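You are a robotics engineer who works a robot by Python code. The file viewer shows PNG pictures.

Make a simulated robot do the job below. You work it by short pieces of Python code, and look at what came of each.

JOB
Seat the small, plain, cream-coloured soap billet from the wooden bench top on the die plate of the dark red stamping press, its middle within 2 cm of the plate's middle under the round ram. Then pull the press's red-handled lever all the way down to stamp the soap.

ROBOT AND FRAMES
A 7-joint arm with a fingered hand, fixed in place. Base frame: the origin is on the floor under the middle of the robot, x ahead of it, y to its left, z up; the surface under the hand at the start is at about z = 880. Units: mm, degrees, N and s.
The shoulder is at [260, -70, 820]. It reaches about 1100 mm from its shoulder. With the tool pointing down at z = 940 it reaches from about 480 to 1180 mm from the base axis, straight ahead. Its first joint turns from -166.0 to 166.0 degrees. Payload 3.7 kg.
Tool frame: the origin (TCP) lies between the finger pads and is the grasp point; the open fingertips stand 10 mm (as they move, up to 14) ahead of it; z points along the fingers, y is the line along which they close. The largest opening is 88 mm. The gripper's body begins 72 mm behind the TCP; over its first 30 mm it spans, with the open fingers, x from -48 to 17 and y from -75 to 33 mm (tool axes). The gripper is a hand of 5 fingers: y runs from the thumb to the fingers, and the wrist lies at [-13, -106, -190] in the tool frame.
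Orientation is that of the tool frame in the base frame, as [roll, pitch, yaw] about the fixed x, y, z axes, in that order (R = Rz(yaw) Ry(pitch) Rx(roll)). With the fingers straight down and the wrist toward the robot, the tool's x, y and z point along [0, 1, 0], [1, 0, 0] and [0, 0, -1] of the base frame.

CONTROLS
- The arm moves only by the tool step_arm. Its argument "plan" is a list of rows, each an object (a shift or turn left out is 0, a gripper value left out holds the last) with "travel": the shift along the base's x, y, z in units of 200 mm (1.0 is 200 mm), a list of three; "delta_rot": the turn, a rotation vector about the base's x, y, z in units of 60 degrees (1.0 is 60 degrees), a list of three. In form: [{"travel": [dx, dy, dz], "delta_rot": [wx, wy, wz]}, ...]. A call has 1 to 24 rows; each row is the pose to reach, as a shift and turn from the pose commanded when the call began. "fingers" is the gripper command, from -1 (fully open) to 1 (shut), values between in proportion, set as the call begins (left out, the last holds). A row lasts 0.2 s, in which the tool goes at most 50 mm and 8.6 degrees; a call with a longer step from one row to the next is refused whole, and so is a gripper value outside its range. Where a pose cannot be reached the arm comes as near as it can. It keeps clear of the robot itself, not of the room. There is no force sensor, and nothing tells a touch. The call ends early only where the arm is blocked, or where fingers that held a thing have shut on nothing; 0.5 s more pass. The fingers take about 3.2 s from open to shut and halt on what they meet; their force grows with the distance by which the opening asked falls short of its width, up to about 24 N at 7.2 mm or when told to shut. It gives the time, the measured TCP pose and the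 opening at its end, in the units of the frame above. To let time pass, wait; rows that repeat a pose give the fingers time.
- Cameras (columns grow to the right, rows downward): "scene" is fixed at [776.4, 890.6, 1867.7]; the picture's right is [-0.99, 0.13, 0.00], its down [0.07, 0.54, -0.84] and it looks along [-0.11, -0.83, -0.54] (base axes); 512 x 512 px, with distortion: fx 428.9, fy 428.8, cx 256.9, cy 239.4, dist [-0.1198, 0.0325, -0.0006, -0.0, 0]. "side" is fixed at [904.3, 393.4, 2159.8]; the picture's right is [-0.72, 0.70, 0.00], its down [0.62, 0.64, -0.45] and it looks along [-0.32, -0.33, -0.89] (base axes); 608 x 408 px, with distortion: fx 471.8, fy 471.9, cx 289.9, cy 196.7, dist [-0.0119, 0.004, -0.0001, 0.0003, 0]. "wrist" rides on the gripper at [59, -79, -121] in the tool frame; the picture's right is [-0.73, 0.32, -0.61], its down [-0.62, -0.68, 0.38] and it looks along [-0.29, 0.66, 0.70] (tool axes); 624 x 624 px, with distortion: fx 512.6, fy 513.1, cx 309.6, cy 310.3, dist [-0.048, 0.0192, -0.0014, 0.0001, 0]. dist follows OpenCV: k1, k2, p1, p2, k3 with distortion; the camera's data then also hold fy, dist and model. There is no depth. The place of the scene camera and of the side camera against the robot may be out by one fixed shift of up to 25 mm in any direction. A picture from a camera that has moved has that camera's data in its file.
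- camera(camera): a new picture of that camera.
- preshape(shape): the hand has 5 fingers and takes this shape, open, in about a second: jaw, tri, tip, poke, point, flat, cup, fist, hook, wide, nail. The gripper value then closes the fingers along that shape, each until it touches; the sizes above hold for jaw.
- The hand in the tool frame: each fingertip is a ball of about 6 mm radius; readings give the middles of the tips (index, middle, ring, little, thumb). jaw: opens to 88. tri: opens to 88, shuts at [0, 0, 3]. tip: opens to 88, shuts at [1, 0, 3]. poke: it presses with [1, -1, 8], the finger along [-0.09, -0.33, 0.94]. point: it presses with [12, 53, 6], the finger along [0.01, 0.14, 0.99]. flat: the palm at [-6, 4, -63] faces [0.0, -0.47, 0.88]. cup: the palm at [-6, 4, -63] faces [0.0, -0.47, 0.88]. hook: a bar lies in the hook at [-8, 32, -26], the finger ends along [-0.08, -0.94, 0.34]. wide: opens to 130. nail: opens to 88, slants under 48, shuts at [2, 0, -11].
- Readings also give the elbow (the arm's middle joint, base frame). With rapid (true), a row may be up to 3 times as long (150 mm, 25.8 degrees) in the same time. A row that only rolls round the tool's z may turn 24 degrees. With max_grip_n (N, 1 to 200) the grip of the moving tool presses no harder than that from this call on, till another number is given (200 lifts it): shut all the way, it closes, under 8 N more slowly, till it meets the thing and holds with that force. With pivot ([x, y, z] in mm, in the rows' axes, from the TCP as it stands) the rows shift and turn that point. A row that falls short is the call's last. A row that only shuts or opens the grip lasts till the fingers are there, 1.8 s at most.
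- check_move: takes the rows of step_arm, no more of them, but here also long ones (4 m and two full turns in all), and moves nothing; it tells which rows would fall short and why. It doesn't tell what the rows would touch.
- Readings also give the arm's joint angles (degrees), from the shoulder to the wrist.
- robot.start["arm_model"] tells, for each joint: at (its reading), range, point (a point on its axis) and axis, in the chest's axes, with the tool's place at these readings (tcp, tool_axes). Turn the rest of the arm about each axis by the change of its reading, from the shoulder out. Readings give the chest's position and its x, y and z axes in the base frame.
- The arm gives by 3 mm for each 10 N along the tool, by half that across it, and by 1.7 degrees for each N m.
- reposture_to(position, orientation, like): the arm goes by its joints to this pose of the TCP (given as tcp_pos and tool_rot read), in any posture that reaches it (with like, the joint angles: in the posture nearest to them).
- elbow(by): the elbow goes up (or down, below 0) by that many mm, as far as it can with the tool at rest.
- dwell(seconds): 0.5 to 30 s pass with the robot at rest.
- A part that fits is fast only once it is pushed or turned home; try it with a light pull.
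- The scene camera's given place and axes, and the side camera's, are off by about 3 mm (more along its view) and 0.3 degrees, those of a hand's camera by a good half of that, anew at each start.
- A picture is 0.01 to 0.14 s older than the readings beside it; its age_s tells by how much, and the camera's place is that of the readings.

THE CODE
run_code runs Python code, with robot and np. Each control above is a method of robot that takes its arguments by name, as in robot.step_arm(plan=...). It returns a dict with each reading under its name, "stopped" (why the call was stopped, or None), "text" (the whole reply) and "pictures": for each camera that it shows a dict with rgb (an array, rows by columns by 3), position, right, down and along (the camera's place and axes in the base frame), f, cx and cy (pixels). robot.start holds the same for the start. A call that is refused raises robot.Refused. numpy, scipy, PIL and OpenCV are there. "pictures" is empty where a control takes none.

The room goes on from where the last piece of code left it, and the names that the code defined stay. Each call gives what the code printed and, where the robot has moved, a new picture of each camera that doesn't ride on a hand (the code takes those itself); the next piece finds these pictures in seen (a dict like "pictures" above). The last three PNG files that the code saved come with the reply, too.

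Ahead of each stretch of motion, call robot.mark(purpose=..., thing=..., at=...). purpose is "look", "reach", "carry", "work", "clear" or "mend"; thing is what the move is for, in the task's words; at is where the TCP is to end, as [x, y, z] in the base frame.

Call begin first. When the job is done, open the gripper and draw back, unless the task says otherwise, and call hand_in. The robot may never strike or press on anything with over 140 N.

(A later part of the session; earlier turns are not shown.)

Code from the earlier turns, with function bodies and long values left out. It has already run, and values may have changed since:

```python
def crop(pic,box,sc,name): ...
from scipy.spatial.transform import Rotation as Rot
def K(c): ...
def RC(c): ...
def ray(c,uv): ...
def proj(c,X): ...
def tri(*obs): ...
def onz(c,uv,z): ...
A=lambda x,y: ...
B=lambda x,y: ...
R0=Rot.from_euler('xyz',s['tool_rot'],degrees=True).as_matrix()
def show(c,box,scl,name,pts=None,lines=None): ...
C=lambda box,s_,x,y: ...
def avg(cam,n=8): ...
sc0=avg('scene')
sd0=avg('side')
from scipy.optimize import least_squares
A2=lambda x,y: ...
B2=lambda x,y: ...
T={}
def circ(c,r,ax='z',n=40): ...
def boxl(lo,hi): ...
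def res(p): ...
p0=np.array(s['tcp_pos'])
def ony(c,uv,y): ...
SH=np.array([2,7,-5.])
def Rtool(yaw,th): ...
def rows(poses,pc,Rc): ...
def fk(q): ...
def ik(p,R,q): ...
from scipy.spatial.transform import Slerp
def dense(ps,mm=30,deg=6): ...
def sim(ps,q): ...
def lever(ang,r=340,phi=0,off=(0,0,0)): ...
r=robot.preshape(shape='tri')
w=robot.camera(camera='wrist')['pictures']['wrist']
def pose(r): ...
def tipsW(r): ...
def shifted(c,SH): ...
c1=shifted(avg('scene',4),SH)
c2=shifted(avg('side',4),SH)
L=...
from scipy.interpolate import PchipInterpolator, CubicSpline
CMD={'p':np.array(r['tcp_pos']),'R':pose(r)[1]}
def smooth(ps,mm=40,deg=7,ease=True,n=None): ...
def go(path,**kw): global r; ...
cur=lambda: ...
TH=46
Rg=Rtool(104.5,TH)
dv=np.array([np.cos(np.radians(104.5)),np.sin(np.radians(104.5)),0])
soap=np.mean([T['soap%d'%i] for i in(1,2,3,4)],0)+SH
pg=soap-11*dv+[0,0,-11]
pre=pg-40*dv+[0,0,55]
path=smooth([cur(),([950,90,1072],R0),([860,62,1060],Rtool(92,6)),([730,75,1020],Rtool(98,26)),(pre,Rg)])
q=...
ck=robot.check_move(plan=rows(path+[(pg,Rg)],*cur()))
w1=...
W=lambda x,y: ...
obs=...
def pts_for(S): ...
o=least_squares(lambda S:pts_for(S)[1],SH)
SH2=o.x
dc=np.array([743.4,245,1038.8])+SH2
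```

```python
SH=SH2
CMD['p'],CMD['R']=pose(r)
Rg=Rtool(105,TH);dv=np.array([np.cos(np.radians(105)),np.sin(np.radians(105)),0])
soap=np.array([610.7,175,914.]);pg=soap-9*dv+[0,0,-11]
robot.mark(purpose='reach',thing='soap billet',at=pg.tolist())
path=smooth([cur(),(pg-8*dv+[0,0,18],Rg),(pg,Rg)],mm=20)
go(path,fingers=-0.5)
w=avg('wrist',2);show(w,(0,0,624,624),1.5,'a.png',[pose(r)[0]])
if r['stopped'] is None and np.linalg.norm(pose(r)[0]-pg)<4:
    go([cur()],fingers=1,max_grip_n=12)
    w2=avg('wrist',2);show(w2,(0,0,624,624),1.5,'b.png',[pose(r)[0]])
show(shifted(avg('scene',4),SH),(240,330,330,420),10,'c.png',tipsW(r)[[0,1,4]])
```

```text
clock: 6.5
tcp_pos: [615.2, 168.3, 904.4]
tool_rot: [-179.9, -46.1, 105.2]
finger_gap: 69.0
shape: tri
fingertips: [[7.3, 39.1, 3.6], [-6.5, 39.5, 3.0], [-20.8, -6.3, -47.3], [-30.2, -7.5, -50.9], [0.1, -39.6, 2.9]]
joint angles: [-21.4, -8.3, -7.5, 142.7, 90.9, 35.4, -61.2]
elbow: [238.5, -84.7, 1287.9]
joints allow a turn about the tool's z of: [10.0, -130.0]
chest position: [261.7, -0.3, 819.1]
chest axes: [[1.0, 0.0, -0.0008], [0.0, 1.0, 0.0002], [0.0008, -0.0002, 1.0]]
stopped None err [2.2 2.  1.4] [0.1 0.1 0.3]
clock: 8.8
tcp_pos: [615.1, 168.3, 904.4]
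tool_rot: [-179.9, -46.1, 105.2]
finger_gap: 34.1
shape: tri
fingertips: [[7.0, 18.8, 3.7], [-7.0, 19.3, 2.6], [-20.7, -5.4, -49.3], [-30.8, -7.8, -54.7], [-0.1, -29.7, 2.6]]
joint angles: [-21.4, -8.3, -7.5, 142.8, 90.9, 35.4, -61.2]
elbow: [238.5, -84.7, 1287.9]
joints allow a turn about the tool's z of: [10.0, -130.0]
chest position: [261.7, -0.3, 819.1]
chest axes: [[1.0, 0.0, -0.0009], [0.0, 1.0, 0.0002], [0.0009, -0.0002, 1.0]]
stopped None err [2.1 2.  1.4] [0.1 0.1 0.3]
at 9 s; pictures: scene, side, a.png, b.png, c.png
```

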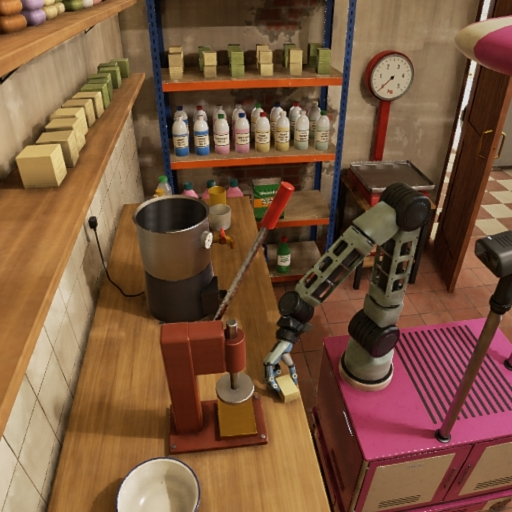

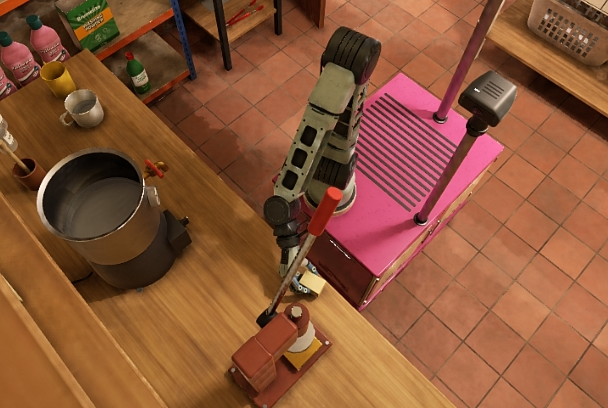

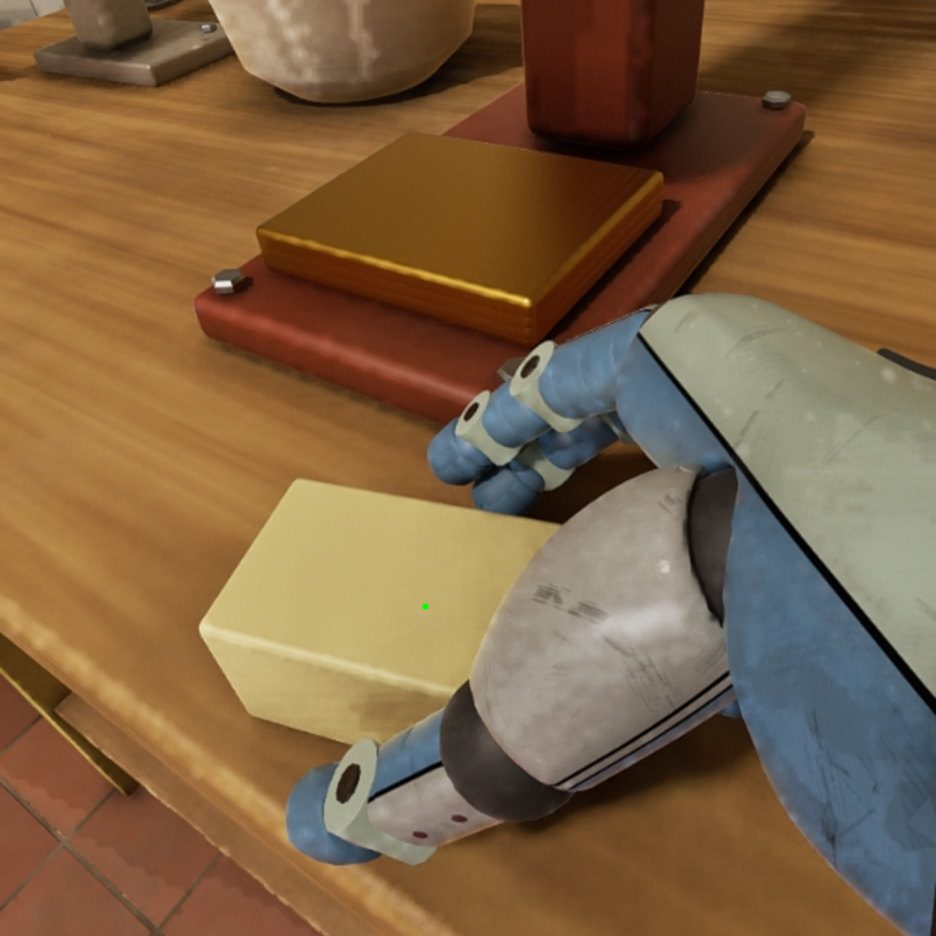

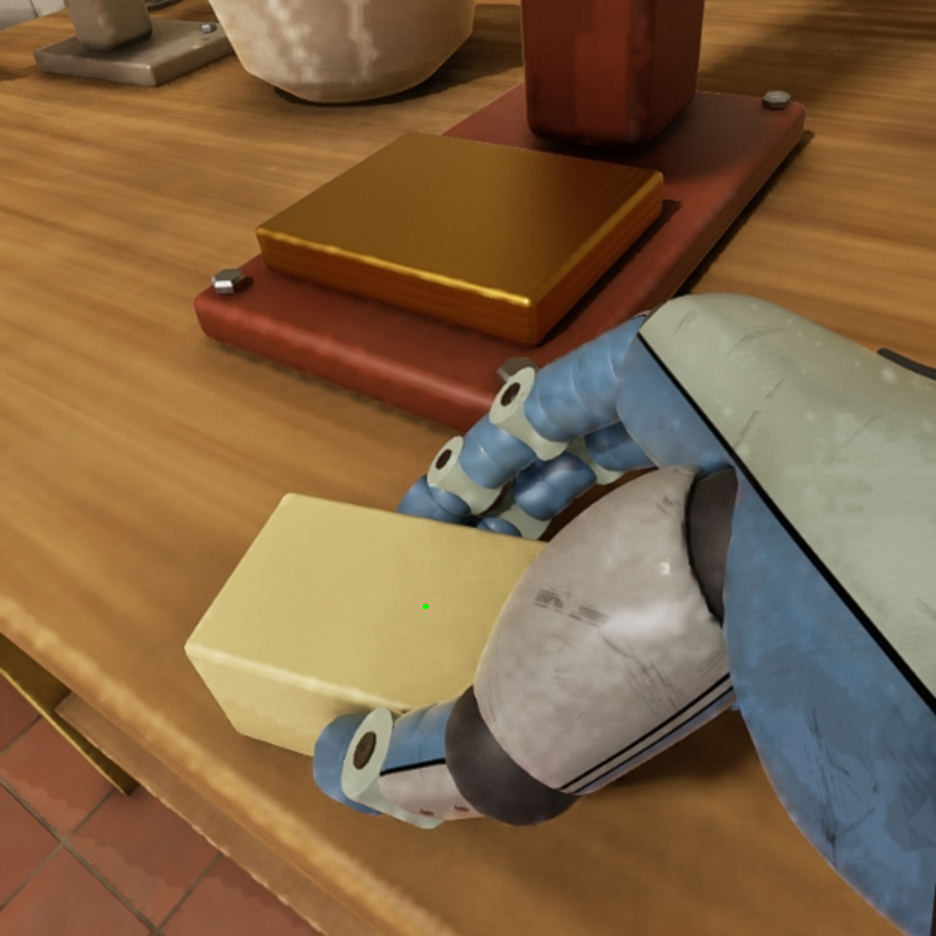

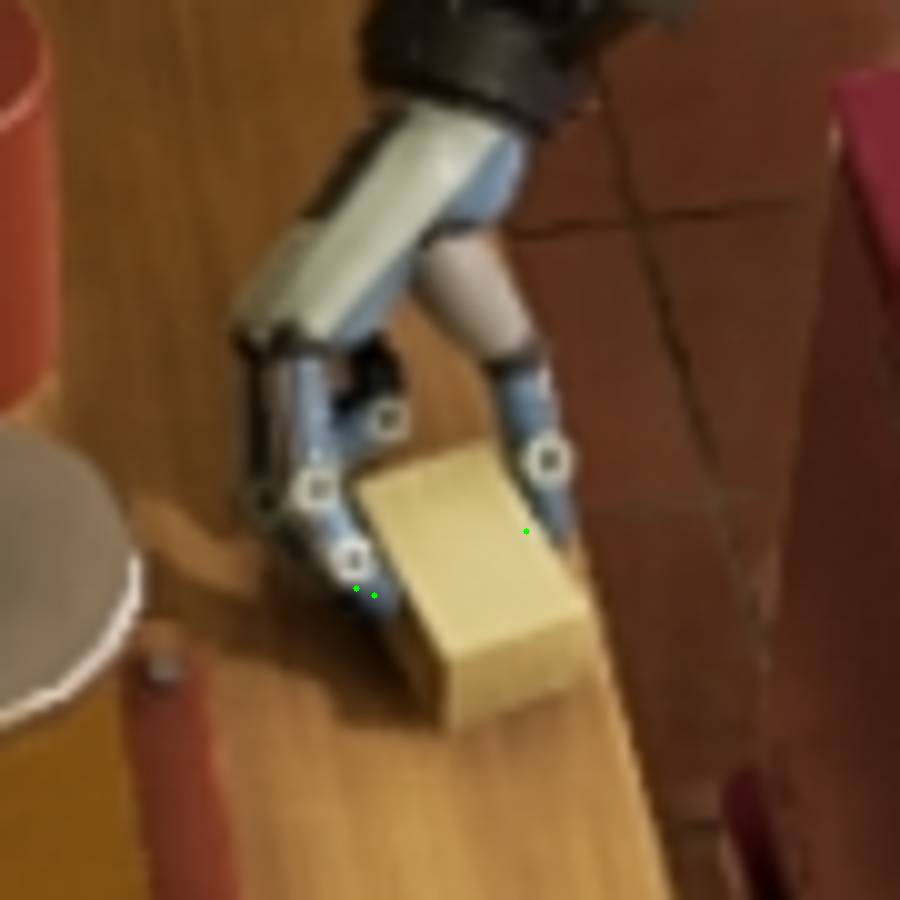

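```python
W15=lambda x,y:C((0,0),1.5,x,y)
pl=[]
for a,b in(((288,459),(255,230)),((465,328),(408,132)),((733,393),(665,171)),((568,560),(529,303))):
    X,e=tri((w1,W(*a)),(w2,W15(*b)));pl.append(X);print(X,e,onz(w1,W(*a),914.5),onz(w2,W15(*b),914.5))
print(np.mean(pl,0))
for a,b in(((219,918),(197,630)),((317,762),(298,478)),((273,999),(249,715))):
    print(tri((w1,W(*a)),(w,W15(*b))))
c1_,c2_=onz(w2,W15(183,650),914),onz(w2,W15(288,492),914);e1,e2=onz(w2,W15(400,708),914),onz(w2,W15(545,541),914)
u=(c1_-e1)+(c2_-e2);u/=np.linalg.norm(u)
cen=(c1_+c2_)/2-31*u-[0,0,15.5];p,R=pose(r);print(c1_,c2_,np.degrees(np.arctan2(u[1],u[0])),cen)
soapT=R.T@(cen-p);print(soapT)
Rp=Rtool(90,TH);plate=np.array([748.5,253,914.5])
pp=plate+[0,0,15.5]-Rp@soapT;print(pp)
CMD['p'],CMD['R']=pose(r)
robot.mark(purpose='carry',thing='soap billet',at=pp.tolist())
path=smooth([cur(),(p+[2,0,25],Rg),([640,166,948],Rtool(101,TH)),([705,172,950],Rtool(92,TH)),([735,198,948],Rp)],mm=18)
go(path)
w3=avg('wrist',2);show(w3,(0,0,624,624),1.5,'a.png',[pose(r)[0]],boxl(plate-[45,55,14],plate+[45,55,0]))
show(shifted(avg('scene',4),SH),(190,320,320,450),8,'b.png')
show(shifted(avg('side',4),SH),(240,230,360,380),7,'c.png')
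```

```text
[701.6 301.8 917.7] [0.3, 0.3] [704.4 306.8 914.5] [705.8 307.  914.5]
[788.9 303.1 917.5] [0.1, 0.1] [793.1 307.2 914.5] [795.2 308.6 914.5]
[785.3 193.2 920.4] [0.0, 0.0] [793.7 197.9 914.5] [797.9 198.2 914.5]
[699.9 194.2 919.5] [0.3, 0.3] [704.4 198.6 914.5] [706.3 198.  914.5]
[743.9 248.1 918.8]
(array([583.3, 197.5, 915.2]), [0.8, 0.8])
(array([618.7, 202. , 922.3]), [0.9, 0.9])
(array([577.3, 178.1, 911.4]), [0.3, 0.3])
[579.3 196.5 914. ] [619.4 207.6 914. ] 105.74818812286121 [607.8 172.2 898.5]
[-0.3 -6.   8.2]
[754.5 247.3 935.9]
clock: 11.4
tcp_pos: [732.5, 199.0, 946.6]
tool_rot: [-179.9, -45.8, 90.2]
finger_gap: 34.1
shape: tri
fingertips: [[7.0, 18.8, 3.7], [-7.6, 19.3, 3.2], [-21.1, -3.5, -55.2], [-30.9, -5.4, -59.0], [-0.1, -29.7, 2.6]]
joint angles: [-21.9, -1.1, -3.3, 128.5, 92.2, 20.6, -47.4]
elbow: [291.8, -59.5, 1286.7]
joints allow a turn about the tool's z of: [0.0, -150.0]
chest position: [261.8, -0.2, 819.1]
chest axes: [[1.0, -0.0001, -0.001], [0.0001, 1.0, 0.0001], [0.001, -0.0001, 1.0]]
stopped None err [-2.5  1.  -1.4] [-0.2  0.1  0.3]
at 11 s; pictures: scene, side, a.png, b.png, c.png
```

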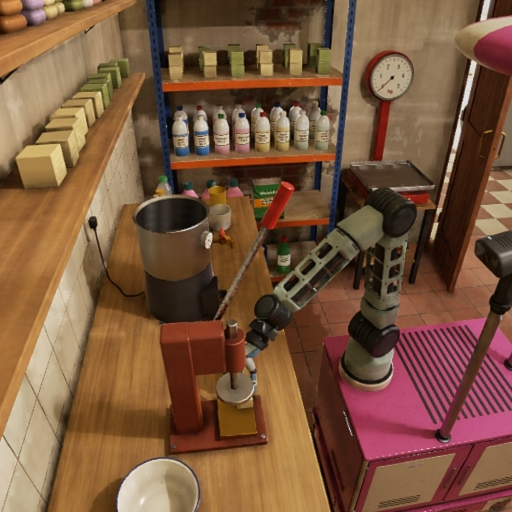

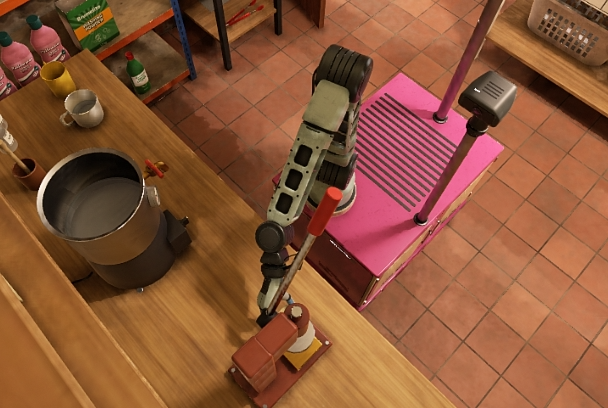

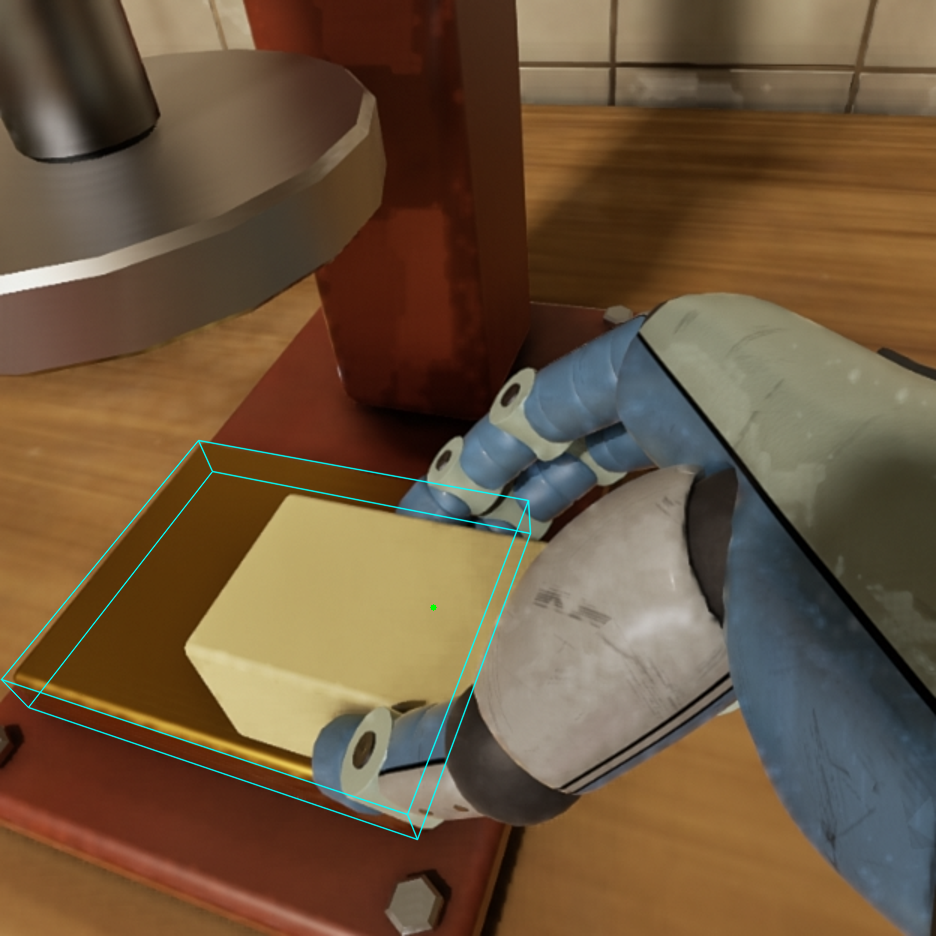

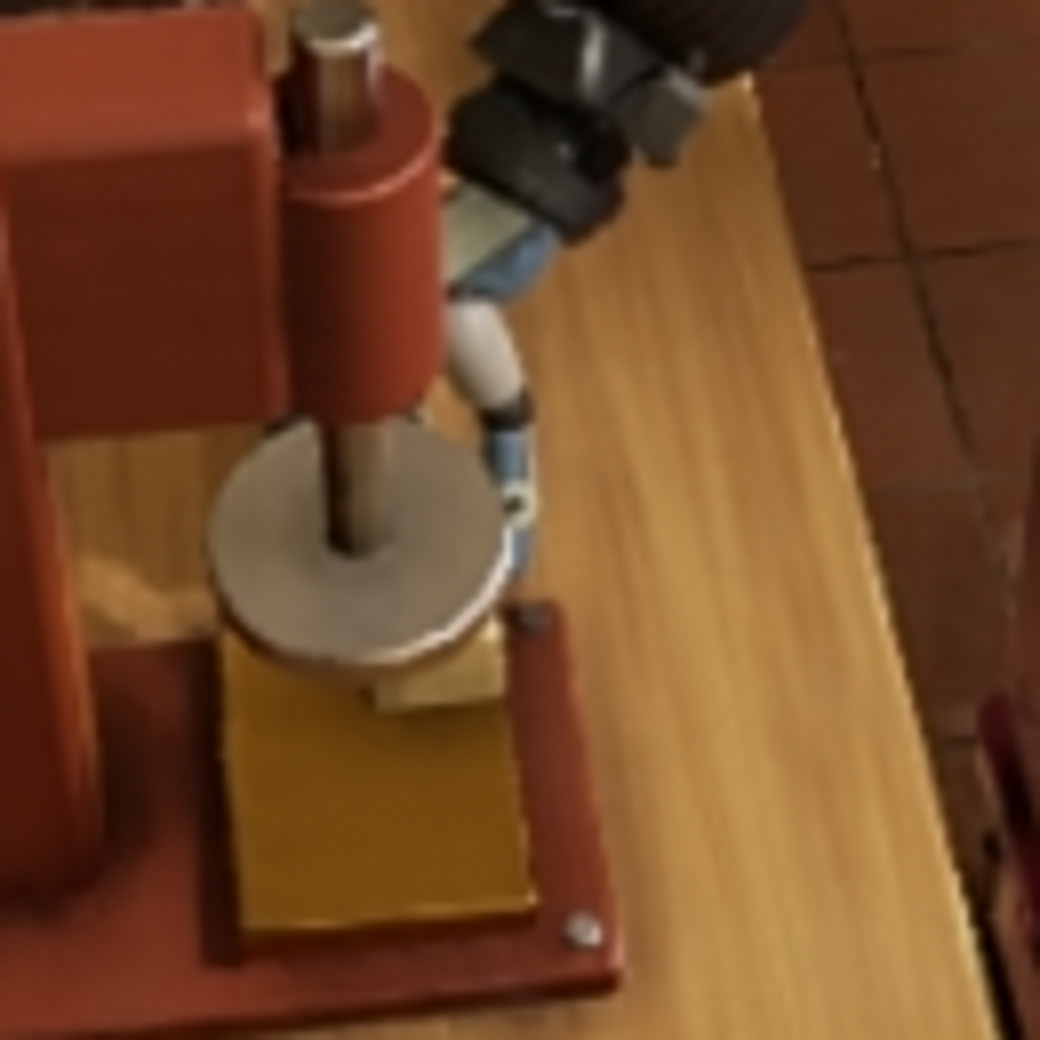

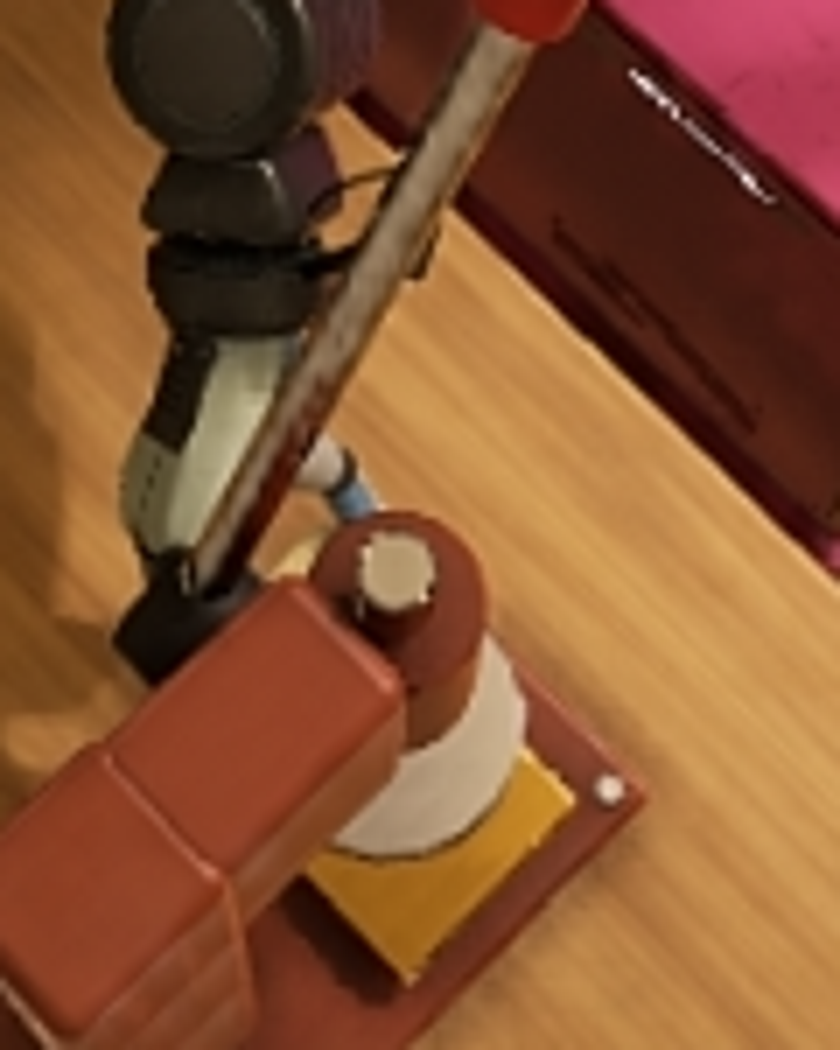

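```python
print(tri((w1,W(288,459)),(w2,W15(255,230)),(w3,W15(8,679))),tri((w1,W(465,328)),(w2,W15(408,132)),(w3,W15(201,440))),tri((w1,W(559,630)),(w3,W15(410,903))))
# bench height from the billet's bottom corner
print([ (z,round(float(np.linalg.norm(proj(w1,[*onz(w1,W(219,918),914)[:2],z])[0]-W(273,1000))),1)) for z in range(879,889)])
CMD['p'],CMD['R']=pose(r)
Rp=Rtool(89.5,TH);pp=plate+[0,0,15.5]-Rp@soapT
robot.mark(purpose='carry',thing='soap billet',at=pp.tolist())
path=smooth([cur(),([750,232,943.5],Rp),(pp+[0,-1,5],Rp),(pp+[0,0,-0.5],Rp)],mm=11)
go(path)
w4=avg('wrist',2);show(w4,(0,0,624,624),1.5,'a.png',[pose(r)[0]],boxl(plate-[45,55,14],plate+[45,55,0])+boxl(plate-[20.5,31,0],plate+[20.5,31,31]))
show(shifted(avg('scene',4),SH),(200,360,280,450),11,'b.png',None,boxl(plate-[20.5,31,0],plate+[20.5,31,31]))
show(shifted(avg('side',4),SH),(240,260,360,380),8,'c.png',None,boxl(plate-[20.5,31,0],plate+[20.5,31,31]))
```

```text
(array([703.4, 304.3, 916.1]), [0.4, 0.4, 0.1]) (array([792.3, 306.1, 915.6]), [0.5, 0.3, 0.4]) (array([690.9, 194.1, 902.5]), [0.2, 0.2])
[(879, 2.5), (880, 2.5), (881, 3.1), (882, 4.0), (883, 5.1), (884, 6.3), (885, 7.5), (886, 8.8), (887, 10.0), (888, 11.3)]
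clock: 13.5
tcp_pos: [757.7, 244.3, 937.4]
tool_rot: [179.4, -46.2, 89.7]
finger_gap: 34.1
shape: tri
fingertips: [[7.0, 18.8, 3.7], [-7.7, 19.4, 3.0], [-21.1, -3.5, -55.2], [-30.9, -5.4, -59.0], [1.7, -30.5, 3.1]]
joint angles: [-24.4, 3.8, -0.7, 124.4, 102.3, 16.3, -53.8]
elbow: [324.7, -39.0, 1285.0]
joints allow a turn about the tool's z of: [0.0, -160.0]
chest position: [261.6, -0.3, 819.2]
chest axes: [[1.0, 0.0, -0.0008], [0.0, 1.0, 0.0002], [0.0008, -0.0002, 1.0]]
stopped None err [ 3.2 -2.9  2. ] [ 0.2 -0.4 -0.2]
at 13 s; pictures: scene, side, a.png, b.png, c.png
```

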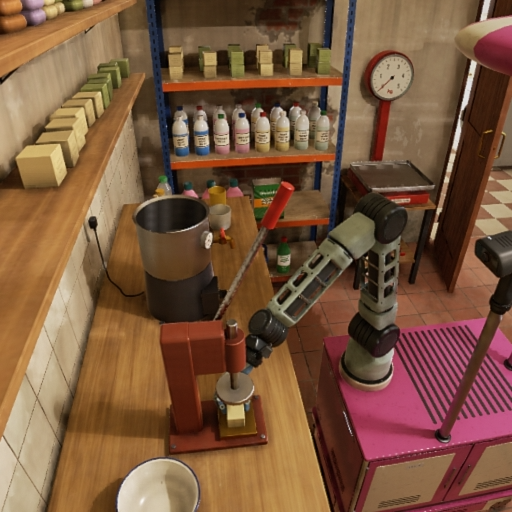

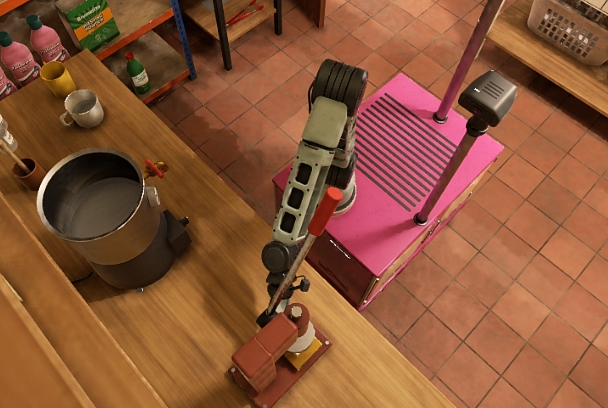

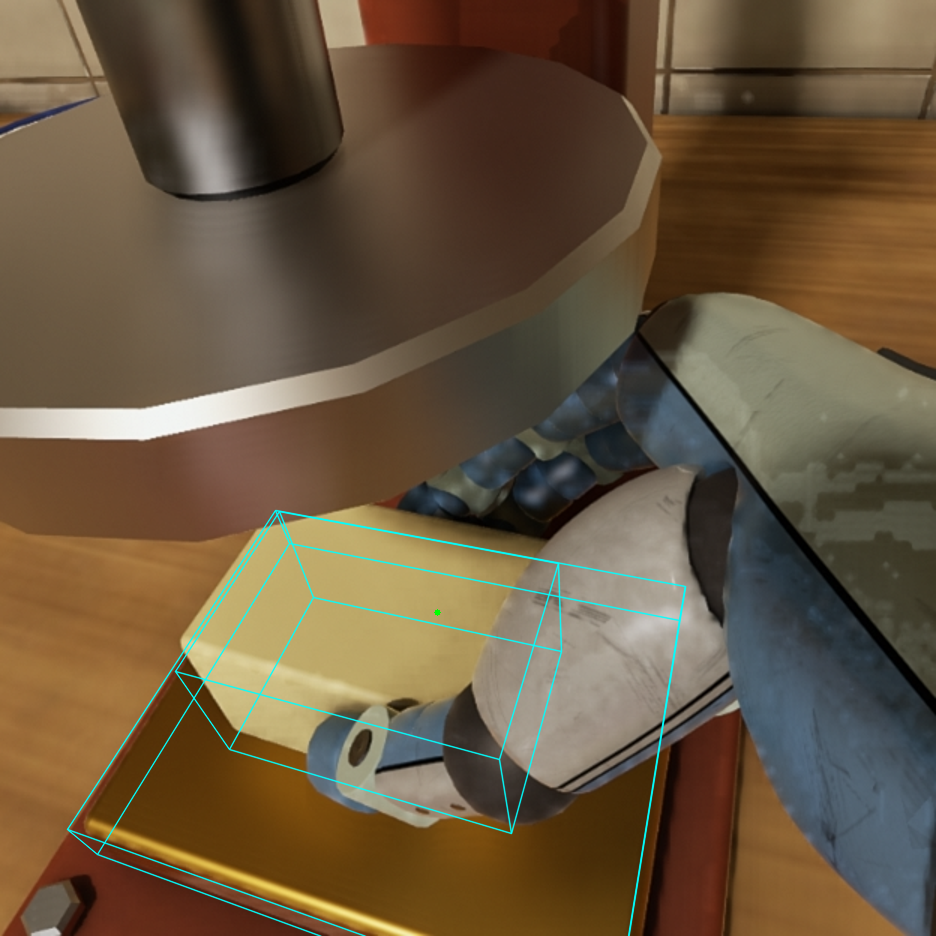

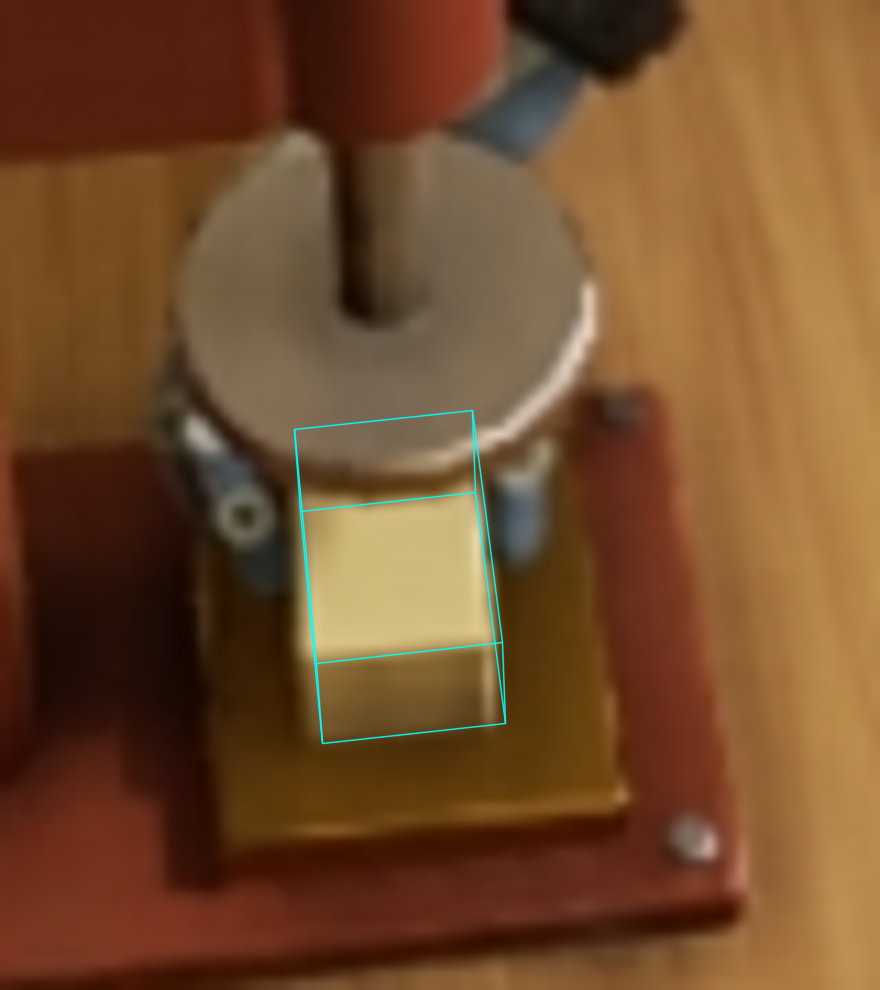

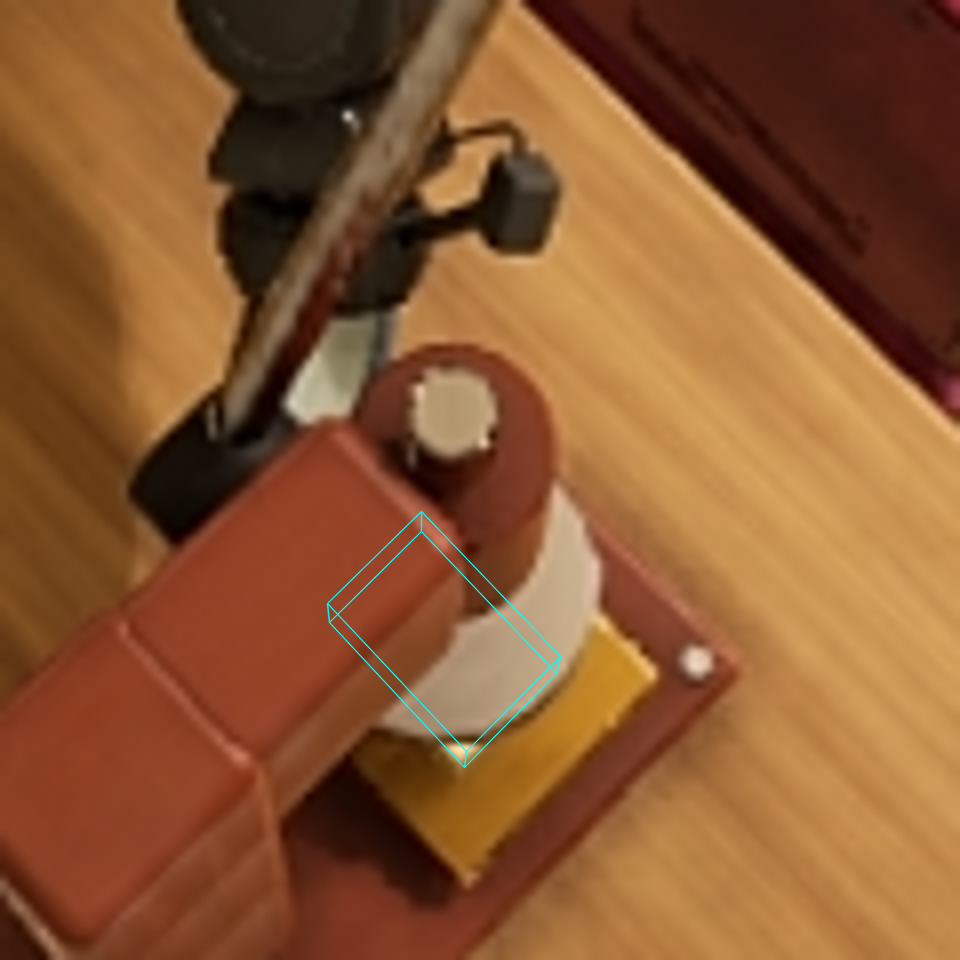

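```python
CMD['p'],CMD['R']=pose(r)
PIV=np.array([793,213,1176.])
pL,RL=lever(24.5,r=337,phi=30,off=(-14,5,-38));preL=pL-70*RL[:,2];print(pL,preL)
Rm=Slerp([0,1],Rot.from_matrix([CMD['R'],RL]))
way=[cur(),(CMD['p']+[-2,-45,3],CMD['R']),([742,150,962],Rm(.03).as_matrix()),([712,118,1040],Rm(.25).as_matrix()),([690,112,1150],Rm(.5).as_matrix())]
path=smooth(way,mm=30)
q=sim([cur(),path[-1],(preL,RL),(pL,RL)],np.array(r['joint angles']))
ck=robot.check_move(plan=rows(path+[(preL,RL),(pL,RL)],*cur()));print(ck['text'])
assert 'every row is in reach' in ck['text']
robot.mark(purpose='clear',thing='soap billet',at=[690,112,1150])
go([cur()],fingers=-0.7)
assert r['finger_gap']>60
go(path)
w5=avg('wrist',3);show(w5,(0,0,624,624),2,'a.png',[PIV],[circ(PIV-[0,13,0],22,'y'),[PIV,[634.6,212.9,1523]]])
sc5=shifted(avg('scene',4),SH);sd5=shifted(avg('side',4),SH)
show(sc5,(200,360,280,450),11,'b.png',None,boxl(plate-[20.5,31,0],plate+[20.5,31,31]))
```

```text
[ 626.2  243.4 1485.7] [ 658.1  182.8 1500.2]
tcp [ 690.  112. 1150.] q [-14.  -10.2 -14.5 116.4  78.2  61.4 -34.4] elbow [ 221.9  -90.6 1285.9] wrist [ 630.3  -89.  1208.5]
tcp [ 658.1  182.8 1500.2] q [-18.2   0.4 -13.3  66.   88.2  78.5  -0.8] elbow [ 305.5  -65.6 1285.8] wrist [ 666.2  -34.5 1490. ]
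tcp [ 626.2  243.4 1485.7] q [-23.1  -3.4  -7.9  72.3  84.3  69.   -2.8] elbow [ 276.2  -69.9 1287.7] wrist [ 634.3   26.1 1475.5]
every row is in reach
fingertips at the last pose, as now bent (base frame): [[636.0, 255.0, 1496.0], [642.0, 255.0, 1483.0], [656.0, 193.0, 1474.0], [661.0, 189.0, 1466.0], [600.0, 230.0, 1473.0]]
clock: 15.0
tcp_pos: [758.4, 245.4, 935.5]
tool_rot: [179.6, -46.1, 89.4]
finger_gap: 74.3
shape: tri
fingertips: [[7.2, 43.5, 4.4], [-7.1, 42.8, 2.8], [-21.3, -5.8, -47.8], [-30.4, -7.1, -52.6], [-0.3, -43.5, 2.4]]
joint angles: [-24.5, 4.0, -0.7, 124.6, 103.1, 16.2, -54.6]
elbow: [328.0, -39.2, 1281.3]
joints allow a turn about the tool's z of: [0.0, -160.0]
chest position: [261.8, -0.1, 819.1]
chest axes: [[1.0, 0.0, -0.001], [0.0, 1.0, 0.0], [0.001, 0.0, 1.0]]
stopped None err [ 0.7  1.1 -1.9] [-0.1  0.1 -0.2]
clock: 18.1
tcp_pos: [688.5, 111.9, 1147.1]
tool_rot: [162.7, -61.5, 122.2]
finger_gap: 74.2
shape: tri
fingertips: [[7.2, 43.5, 4.4], [-7.1, 42.8, 2.8], [-20.7, -6.1, -47.4], [-31.2, -6.6, -51.5], [-0.3, -43.5, 2.4]]
joint angles: [-13.5, -10.3, -14.1, 116.5, 77.8, 61.4, -34.1]
elbow: [222.1, -88.8, 1286.2]
joints allow a turn about the tool's z of: [140.0, -90.0]
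chest position: [261.7, -0.4, 819.1]
chest axes: [[1.0, 0.0, -0.0009], [0.0, 1.0, 0.0003], [0.0009, -0.0003, 1.0]]
stopped None err [-1.5 -0.1 -2.9] [-0.5  0.2 -0.2]
at 18 s; pictures: scene, side, a.png, b.png
```

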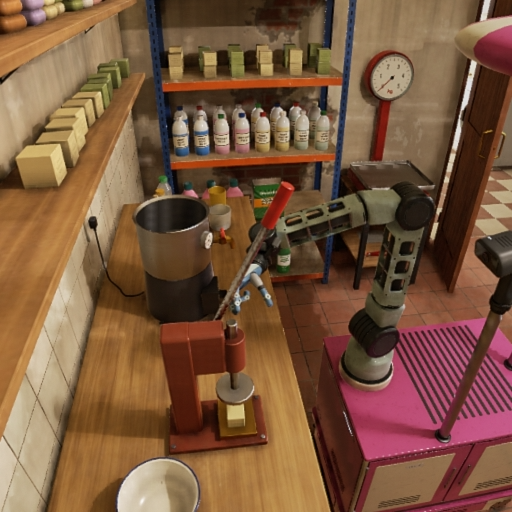

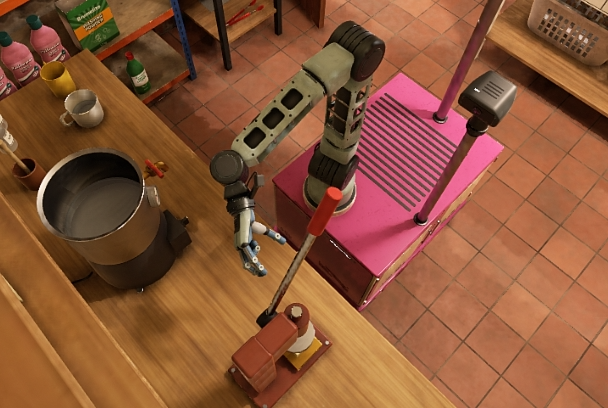

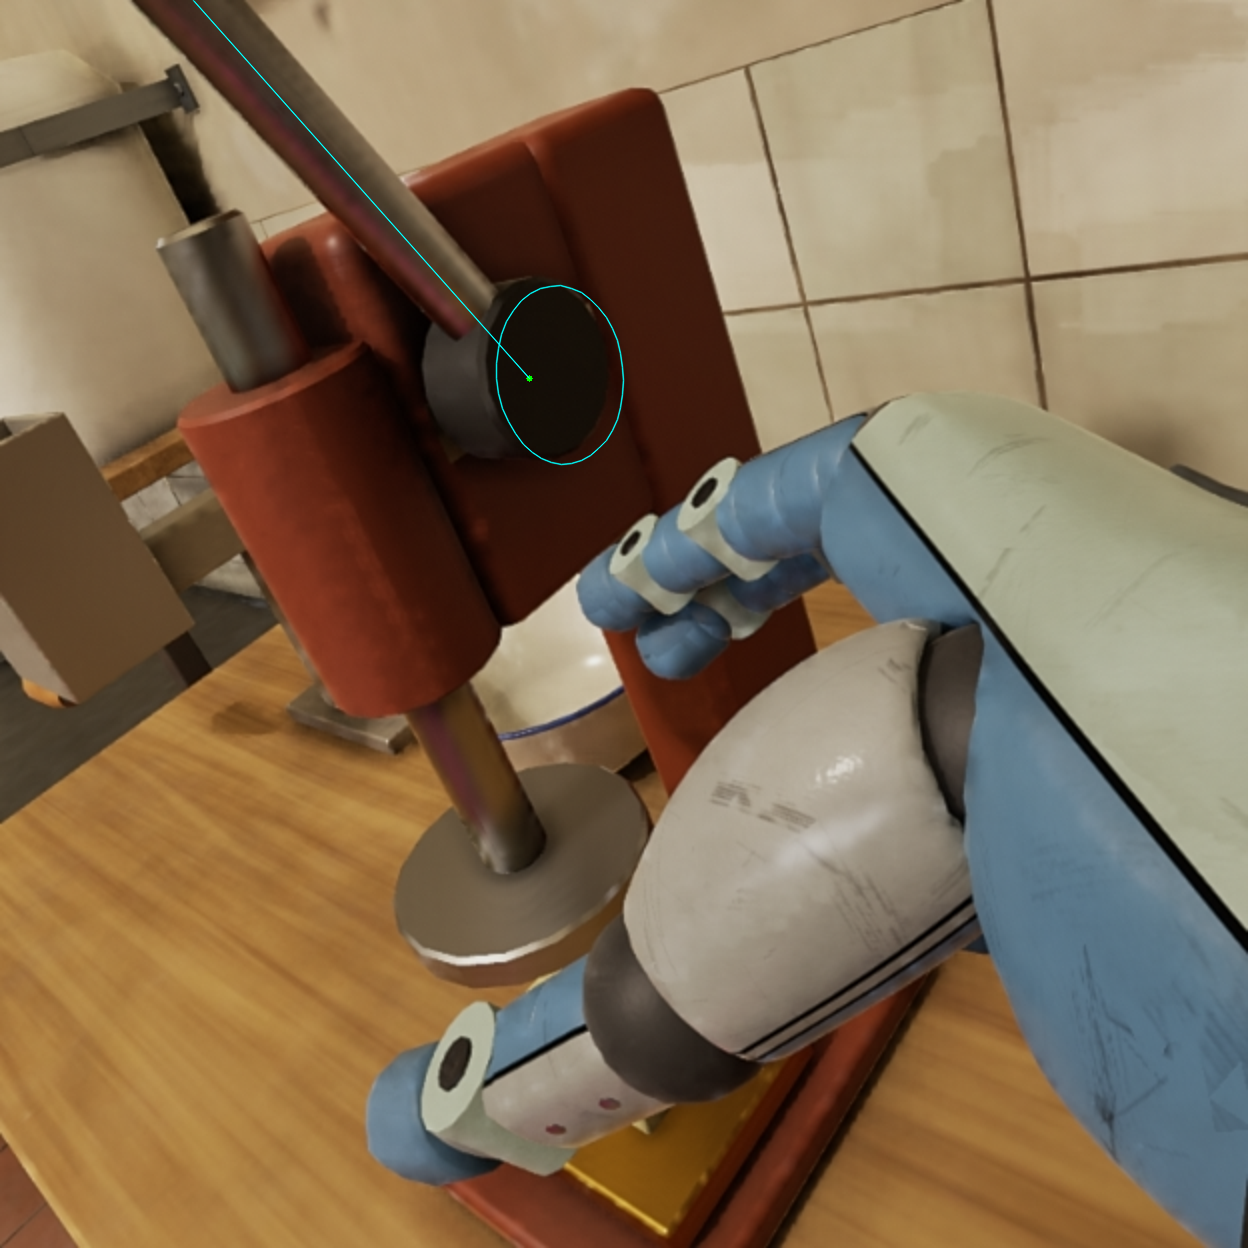

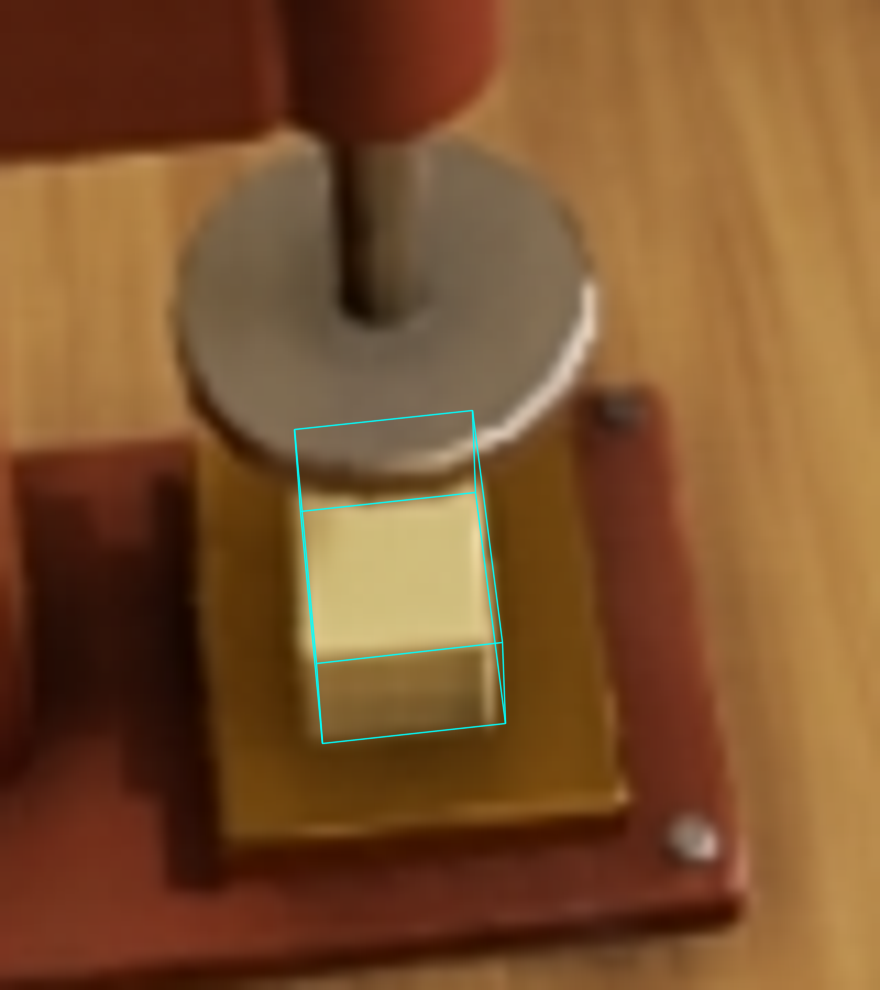

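```python
for y in(199,202,205): print(ony(w5,W(546,369),y))
print('ram top',tri((w5,W(201,228)),(shifted(sc0,SH),A2(574,158)),(shifted(sd0,SH),B2(614,410))))
print('hub face',tri((w5,W(546,369)),(shifted(sd0,SH),B2(350,432))))
HT=np.array([634.6,212.9,1523])
h=ony(w5,W(546,369),202);PIV=np.array([h[0],213.5,h[2]])
v=HT-PIV;A0=np.degrees(np.arctan2(-v[0],v[2]));LEN=np.linalg.norm(v);print(PIV,A0,LEN)
RH=LEN-45
pL,RL=lever(A0,r=RH,phi=30,off=(-14,5,-38));preL=pL-72*RL[:,2];print(pL,preL)
robot.mark(purpose='reach',thing='red-handled lever',at=pL.tolist())
r=robot.preshape(shape='jaw');print(r['fingertips'])
CMD['p'],CMD['R']=pose(r)
Rm=Slerp([0,1],Rot.from_matrix([CMD['R'],RL]))
path=smooth([cur(),([686,114,1300],Rm(.5).as_matrix()),([680,130,1440],Rm(.92).as_matrix()),([671,156,1490],RL),(preL,RL)],mm=38)
go(path,fingers=-1)
w6=avg('wrist',3)
def leverlines(a):
    a=np.radians(a);rad=np.array([-np.sin(a),0,np.cos(a)]);tan=np.array([-np.cos(a),0,-np.sin(a)]);t=np.linspace(0,2*np.pi,30)[:,None]
    return [[PIV+k*rad for k in np.linspace(250,LEN,8)]]+[PIV+k*rad+12*(np.cos(t)*tan+np.sin(t)*np.array([0,1,0])) for k in(LEN,LEN-90)]
show(w6,(0,0,624,624),1.5,'a.png',None,leverlines(A0))
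sc6=shifted(avg('scene',4),SH);sd6=shifted(avg('side',4),SH)
show(sc6,(210,130,330,260),8,'b.png',tipsW(r),leverlines(A0))
show(sd6,(230,110,370,260),7,'c.png',tipsW(r),leverlines(A0))
```

```text
[ 787.5  199.  1180.2]
[ 790.1  202.  1179.2]
[ 792.7  205.  1178.2]
ram top (array([ 748.5,  253. , 1237.8]), [0.5, 1.1, 1.0])
hub face (array([ 791.1,  201.7, 1179.2]), [1.0, 1.0])
[ 790.1  213.5 1179.2] 24.341754746654686 377.305477206236
[ 626.1  243.9 1485.1] [ 658.9  181.6 1500. ]
[[4.1, 49.2, 1.5], [-9.9, 49.8, 2.5], [-23.3, 45.8, 0.5], [-36.5, 41.2, -11.9], [0.0, -49.9, 1.3]]
clock: 22.0
tcp_pos: [658.9, 181.9, 1501.4]
tool_rot: [119.3, -65.9, -179.3]
finger_gap: 87.8
shape: jaw
fingertips: [[4.1, 49.2, 1.5], [-9.9, 49.8, 2.5], [-22.2, 49.6, -0.9], [-36.1, 48.1, -16.6], [0.0, -49.9, 1.3]]
joint angles: [-17.7, 0.6, -13.0, 65.6, 88.5, 78.5, -0.3]
elbow: [307.0, -64.6, 1288.5]
joints allow a turn about the tool's z of: [60.0, -120.0]
chest position: [261.8, -0.3, 819.1]
chest axes: [[1.0, -0.0001, -0.0009], [0.0001, 1.0, 0.0002], [0.0009, -0.0002, 1.0]]
stopped None err [-0.   0.3  1.4] [0.3 0.2 0.1]
at 22 s; pictures: scene, side, a.png, b.png, c.png
```

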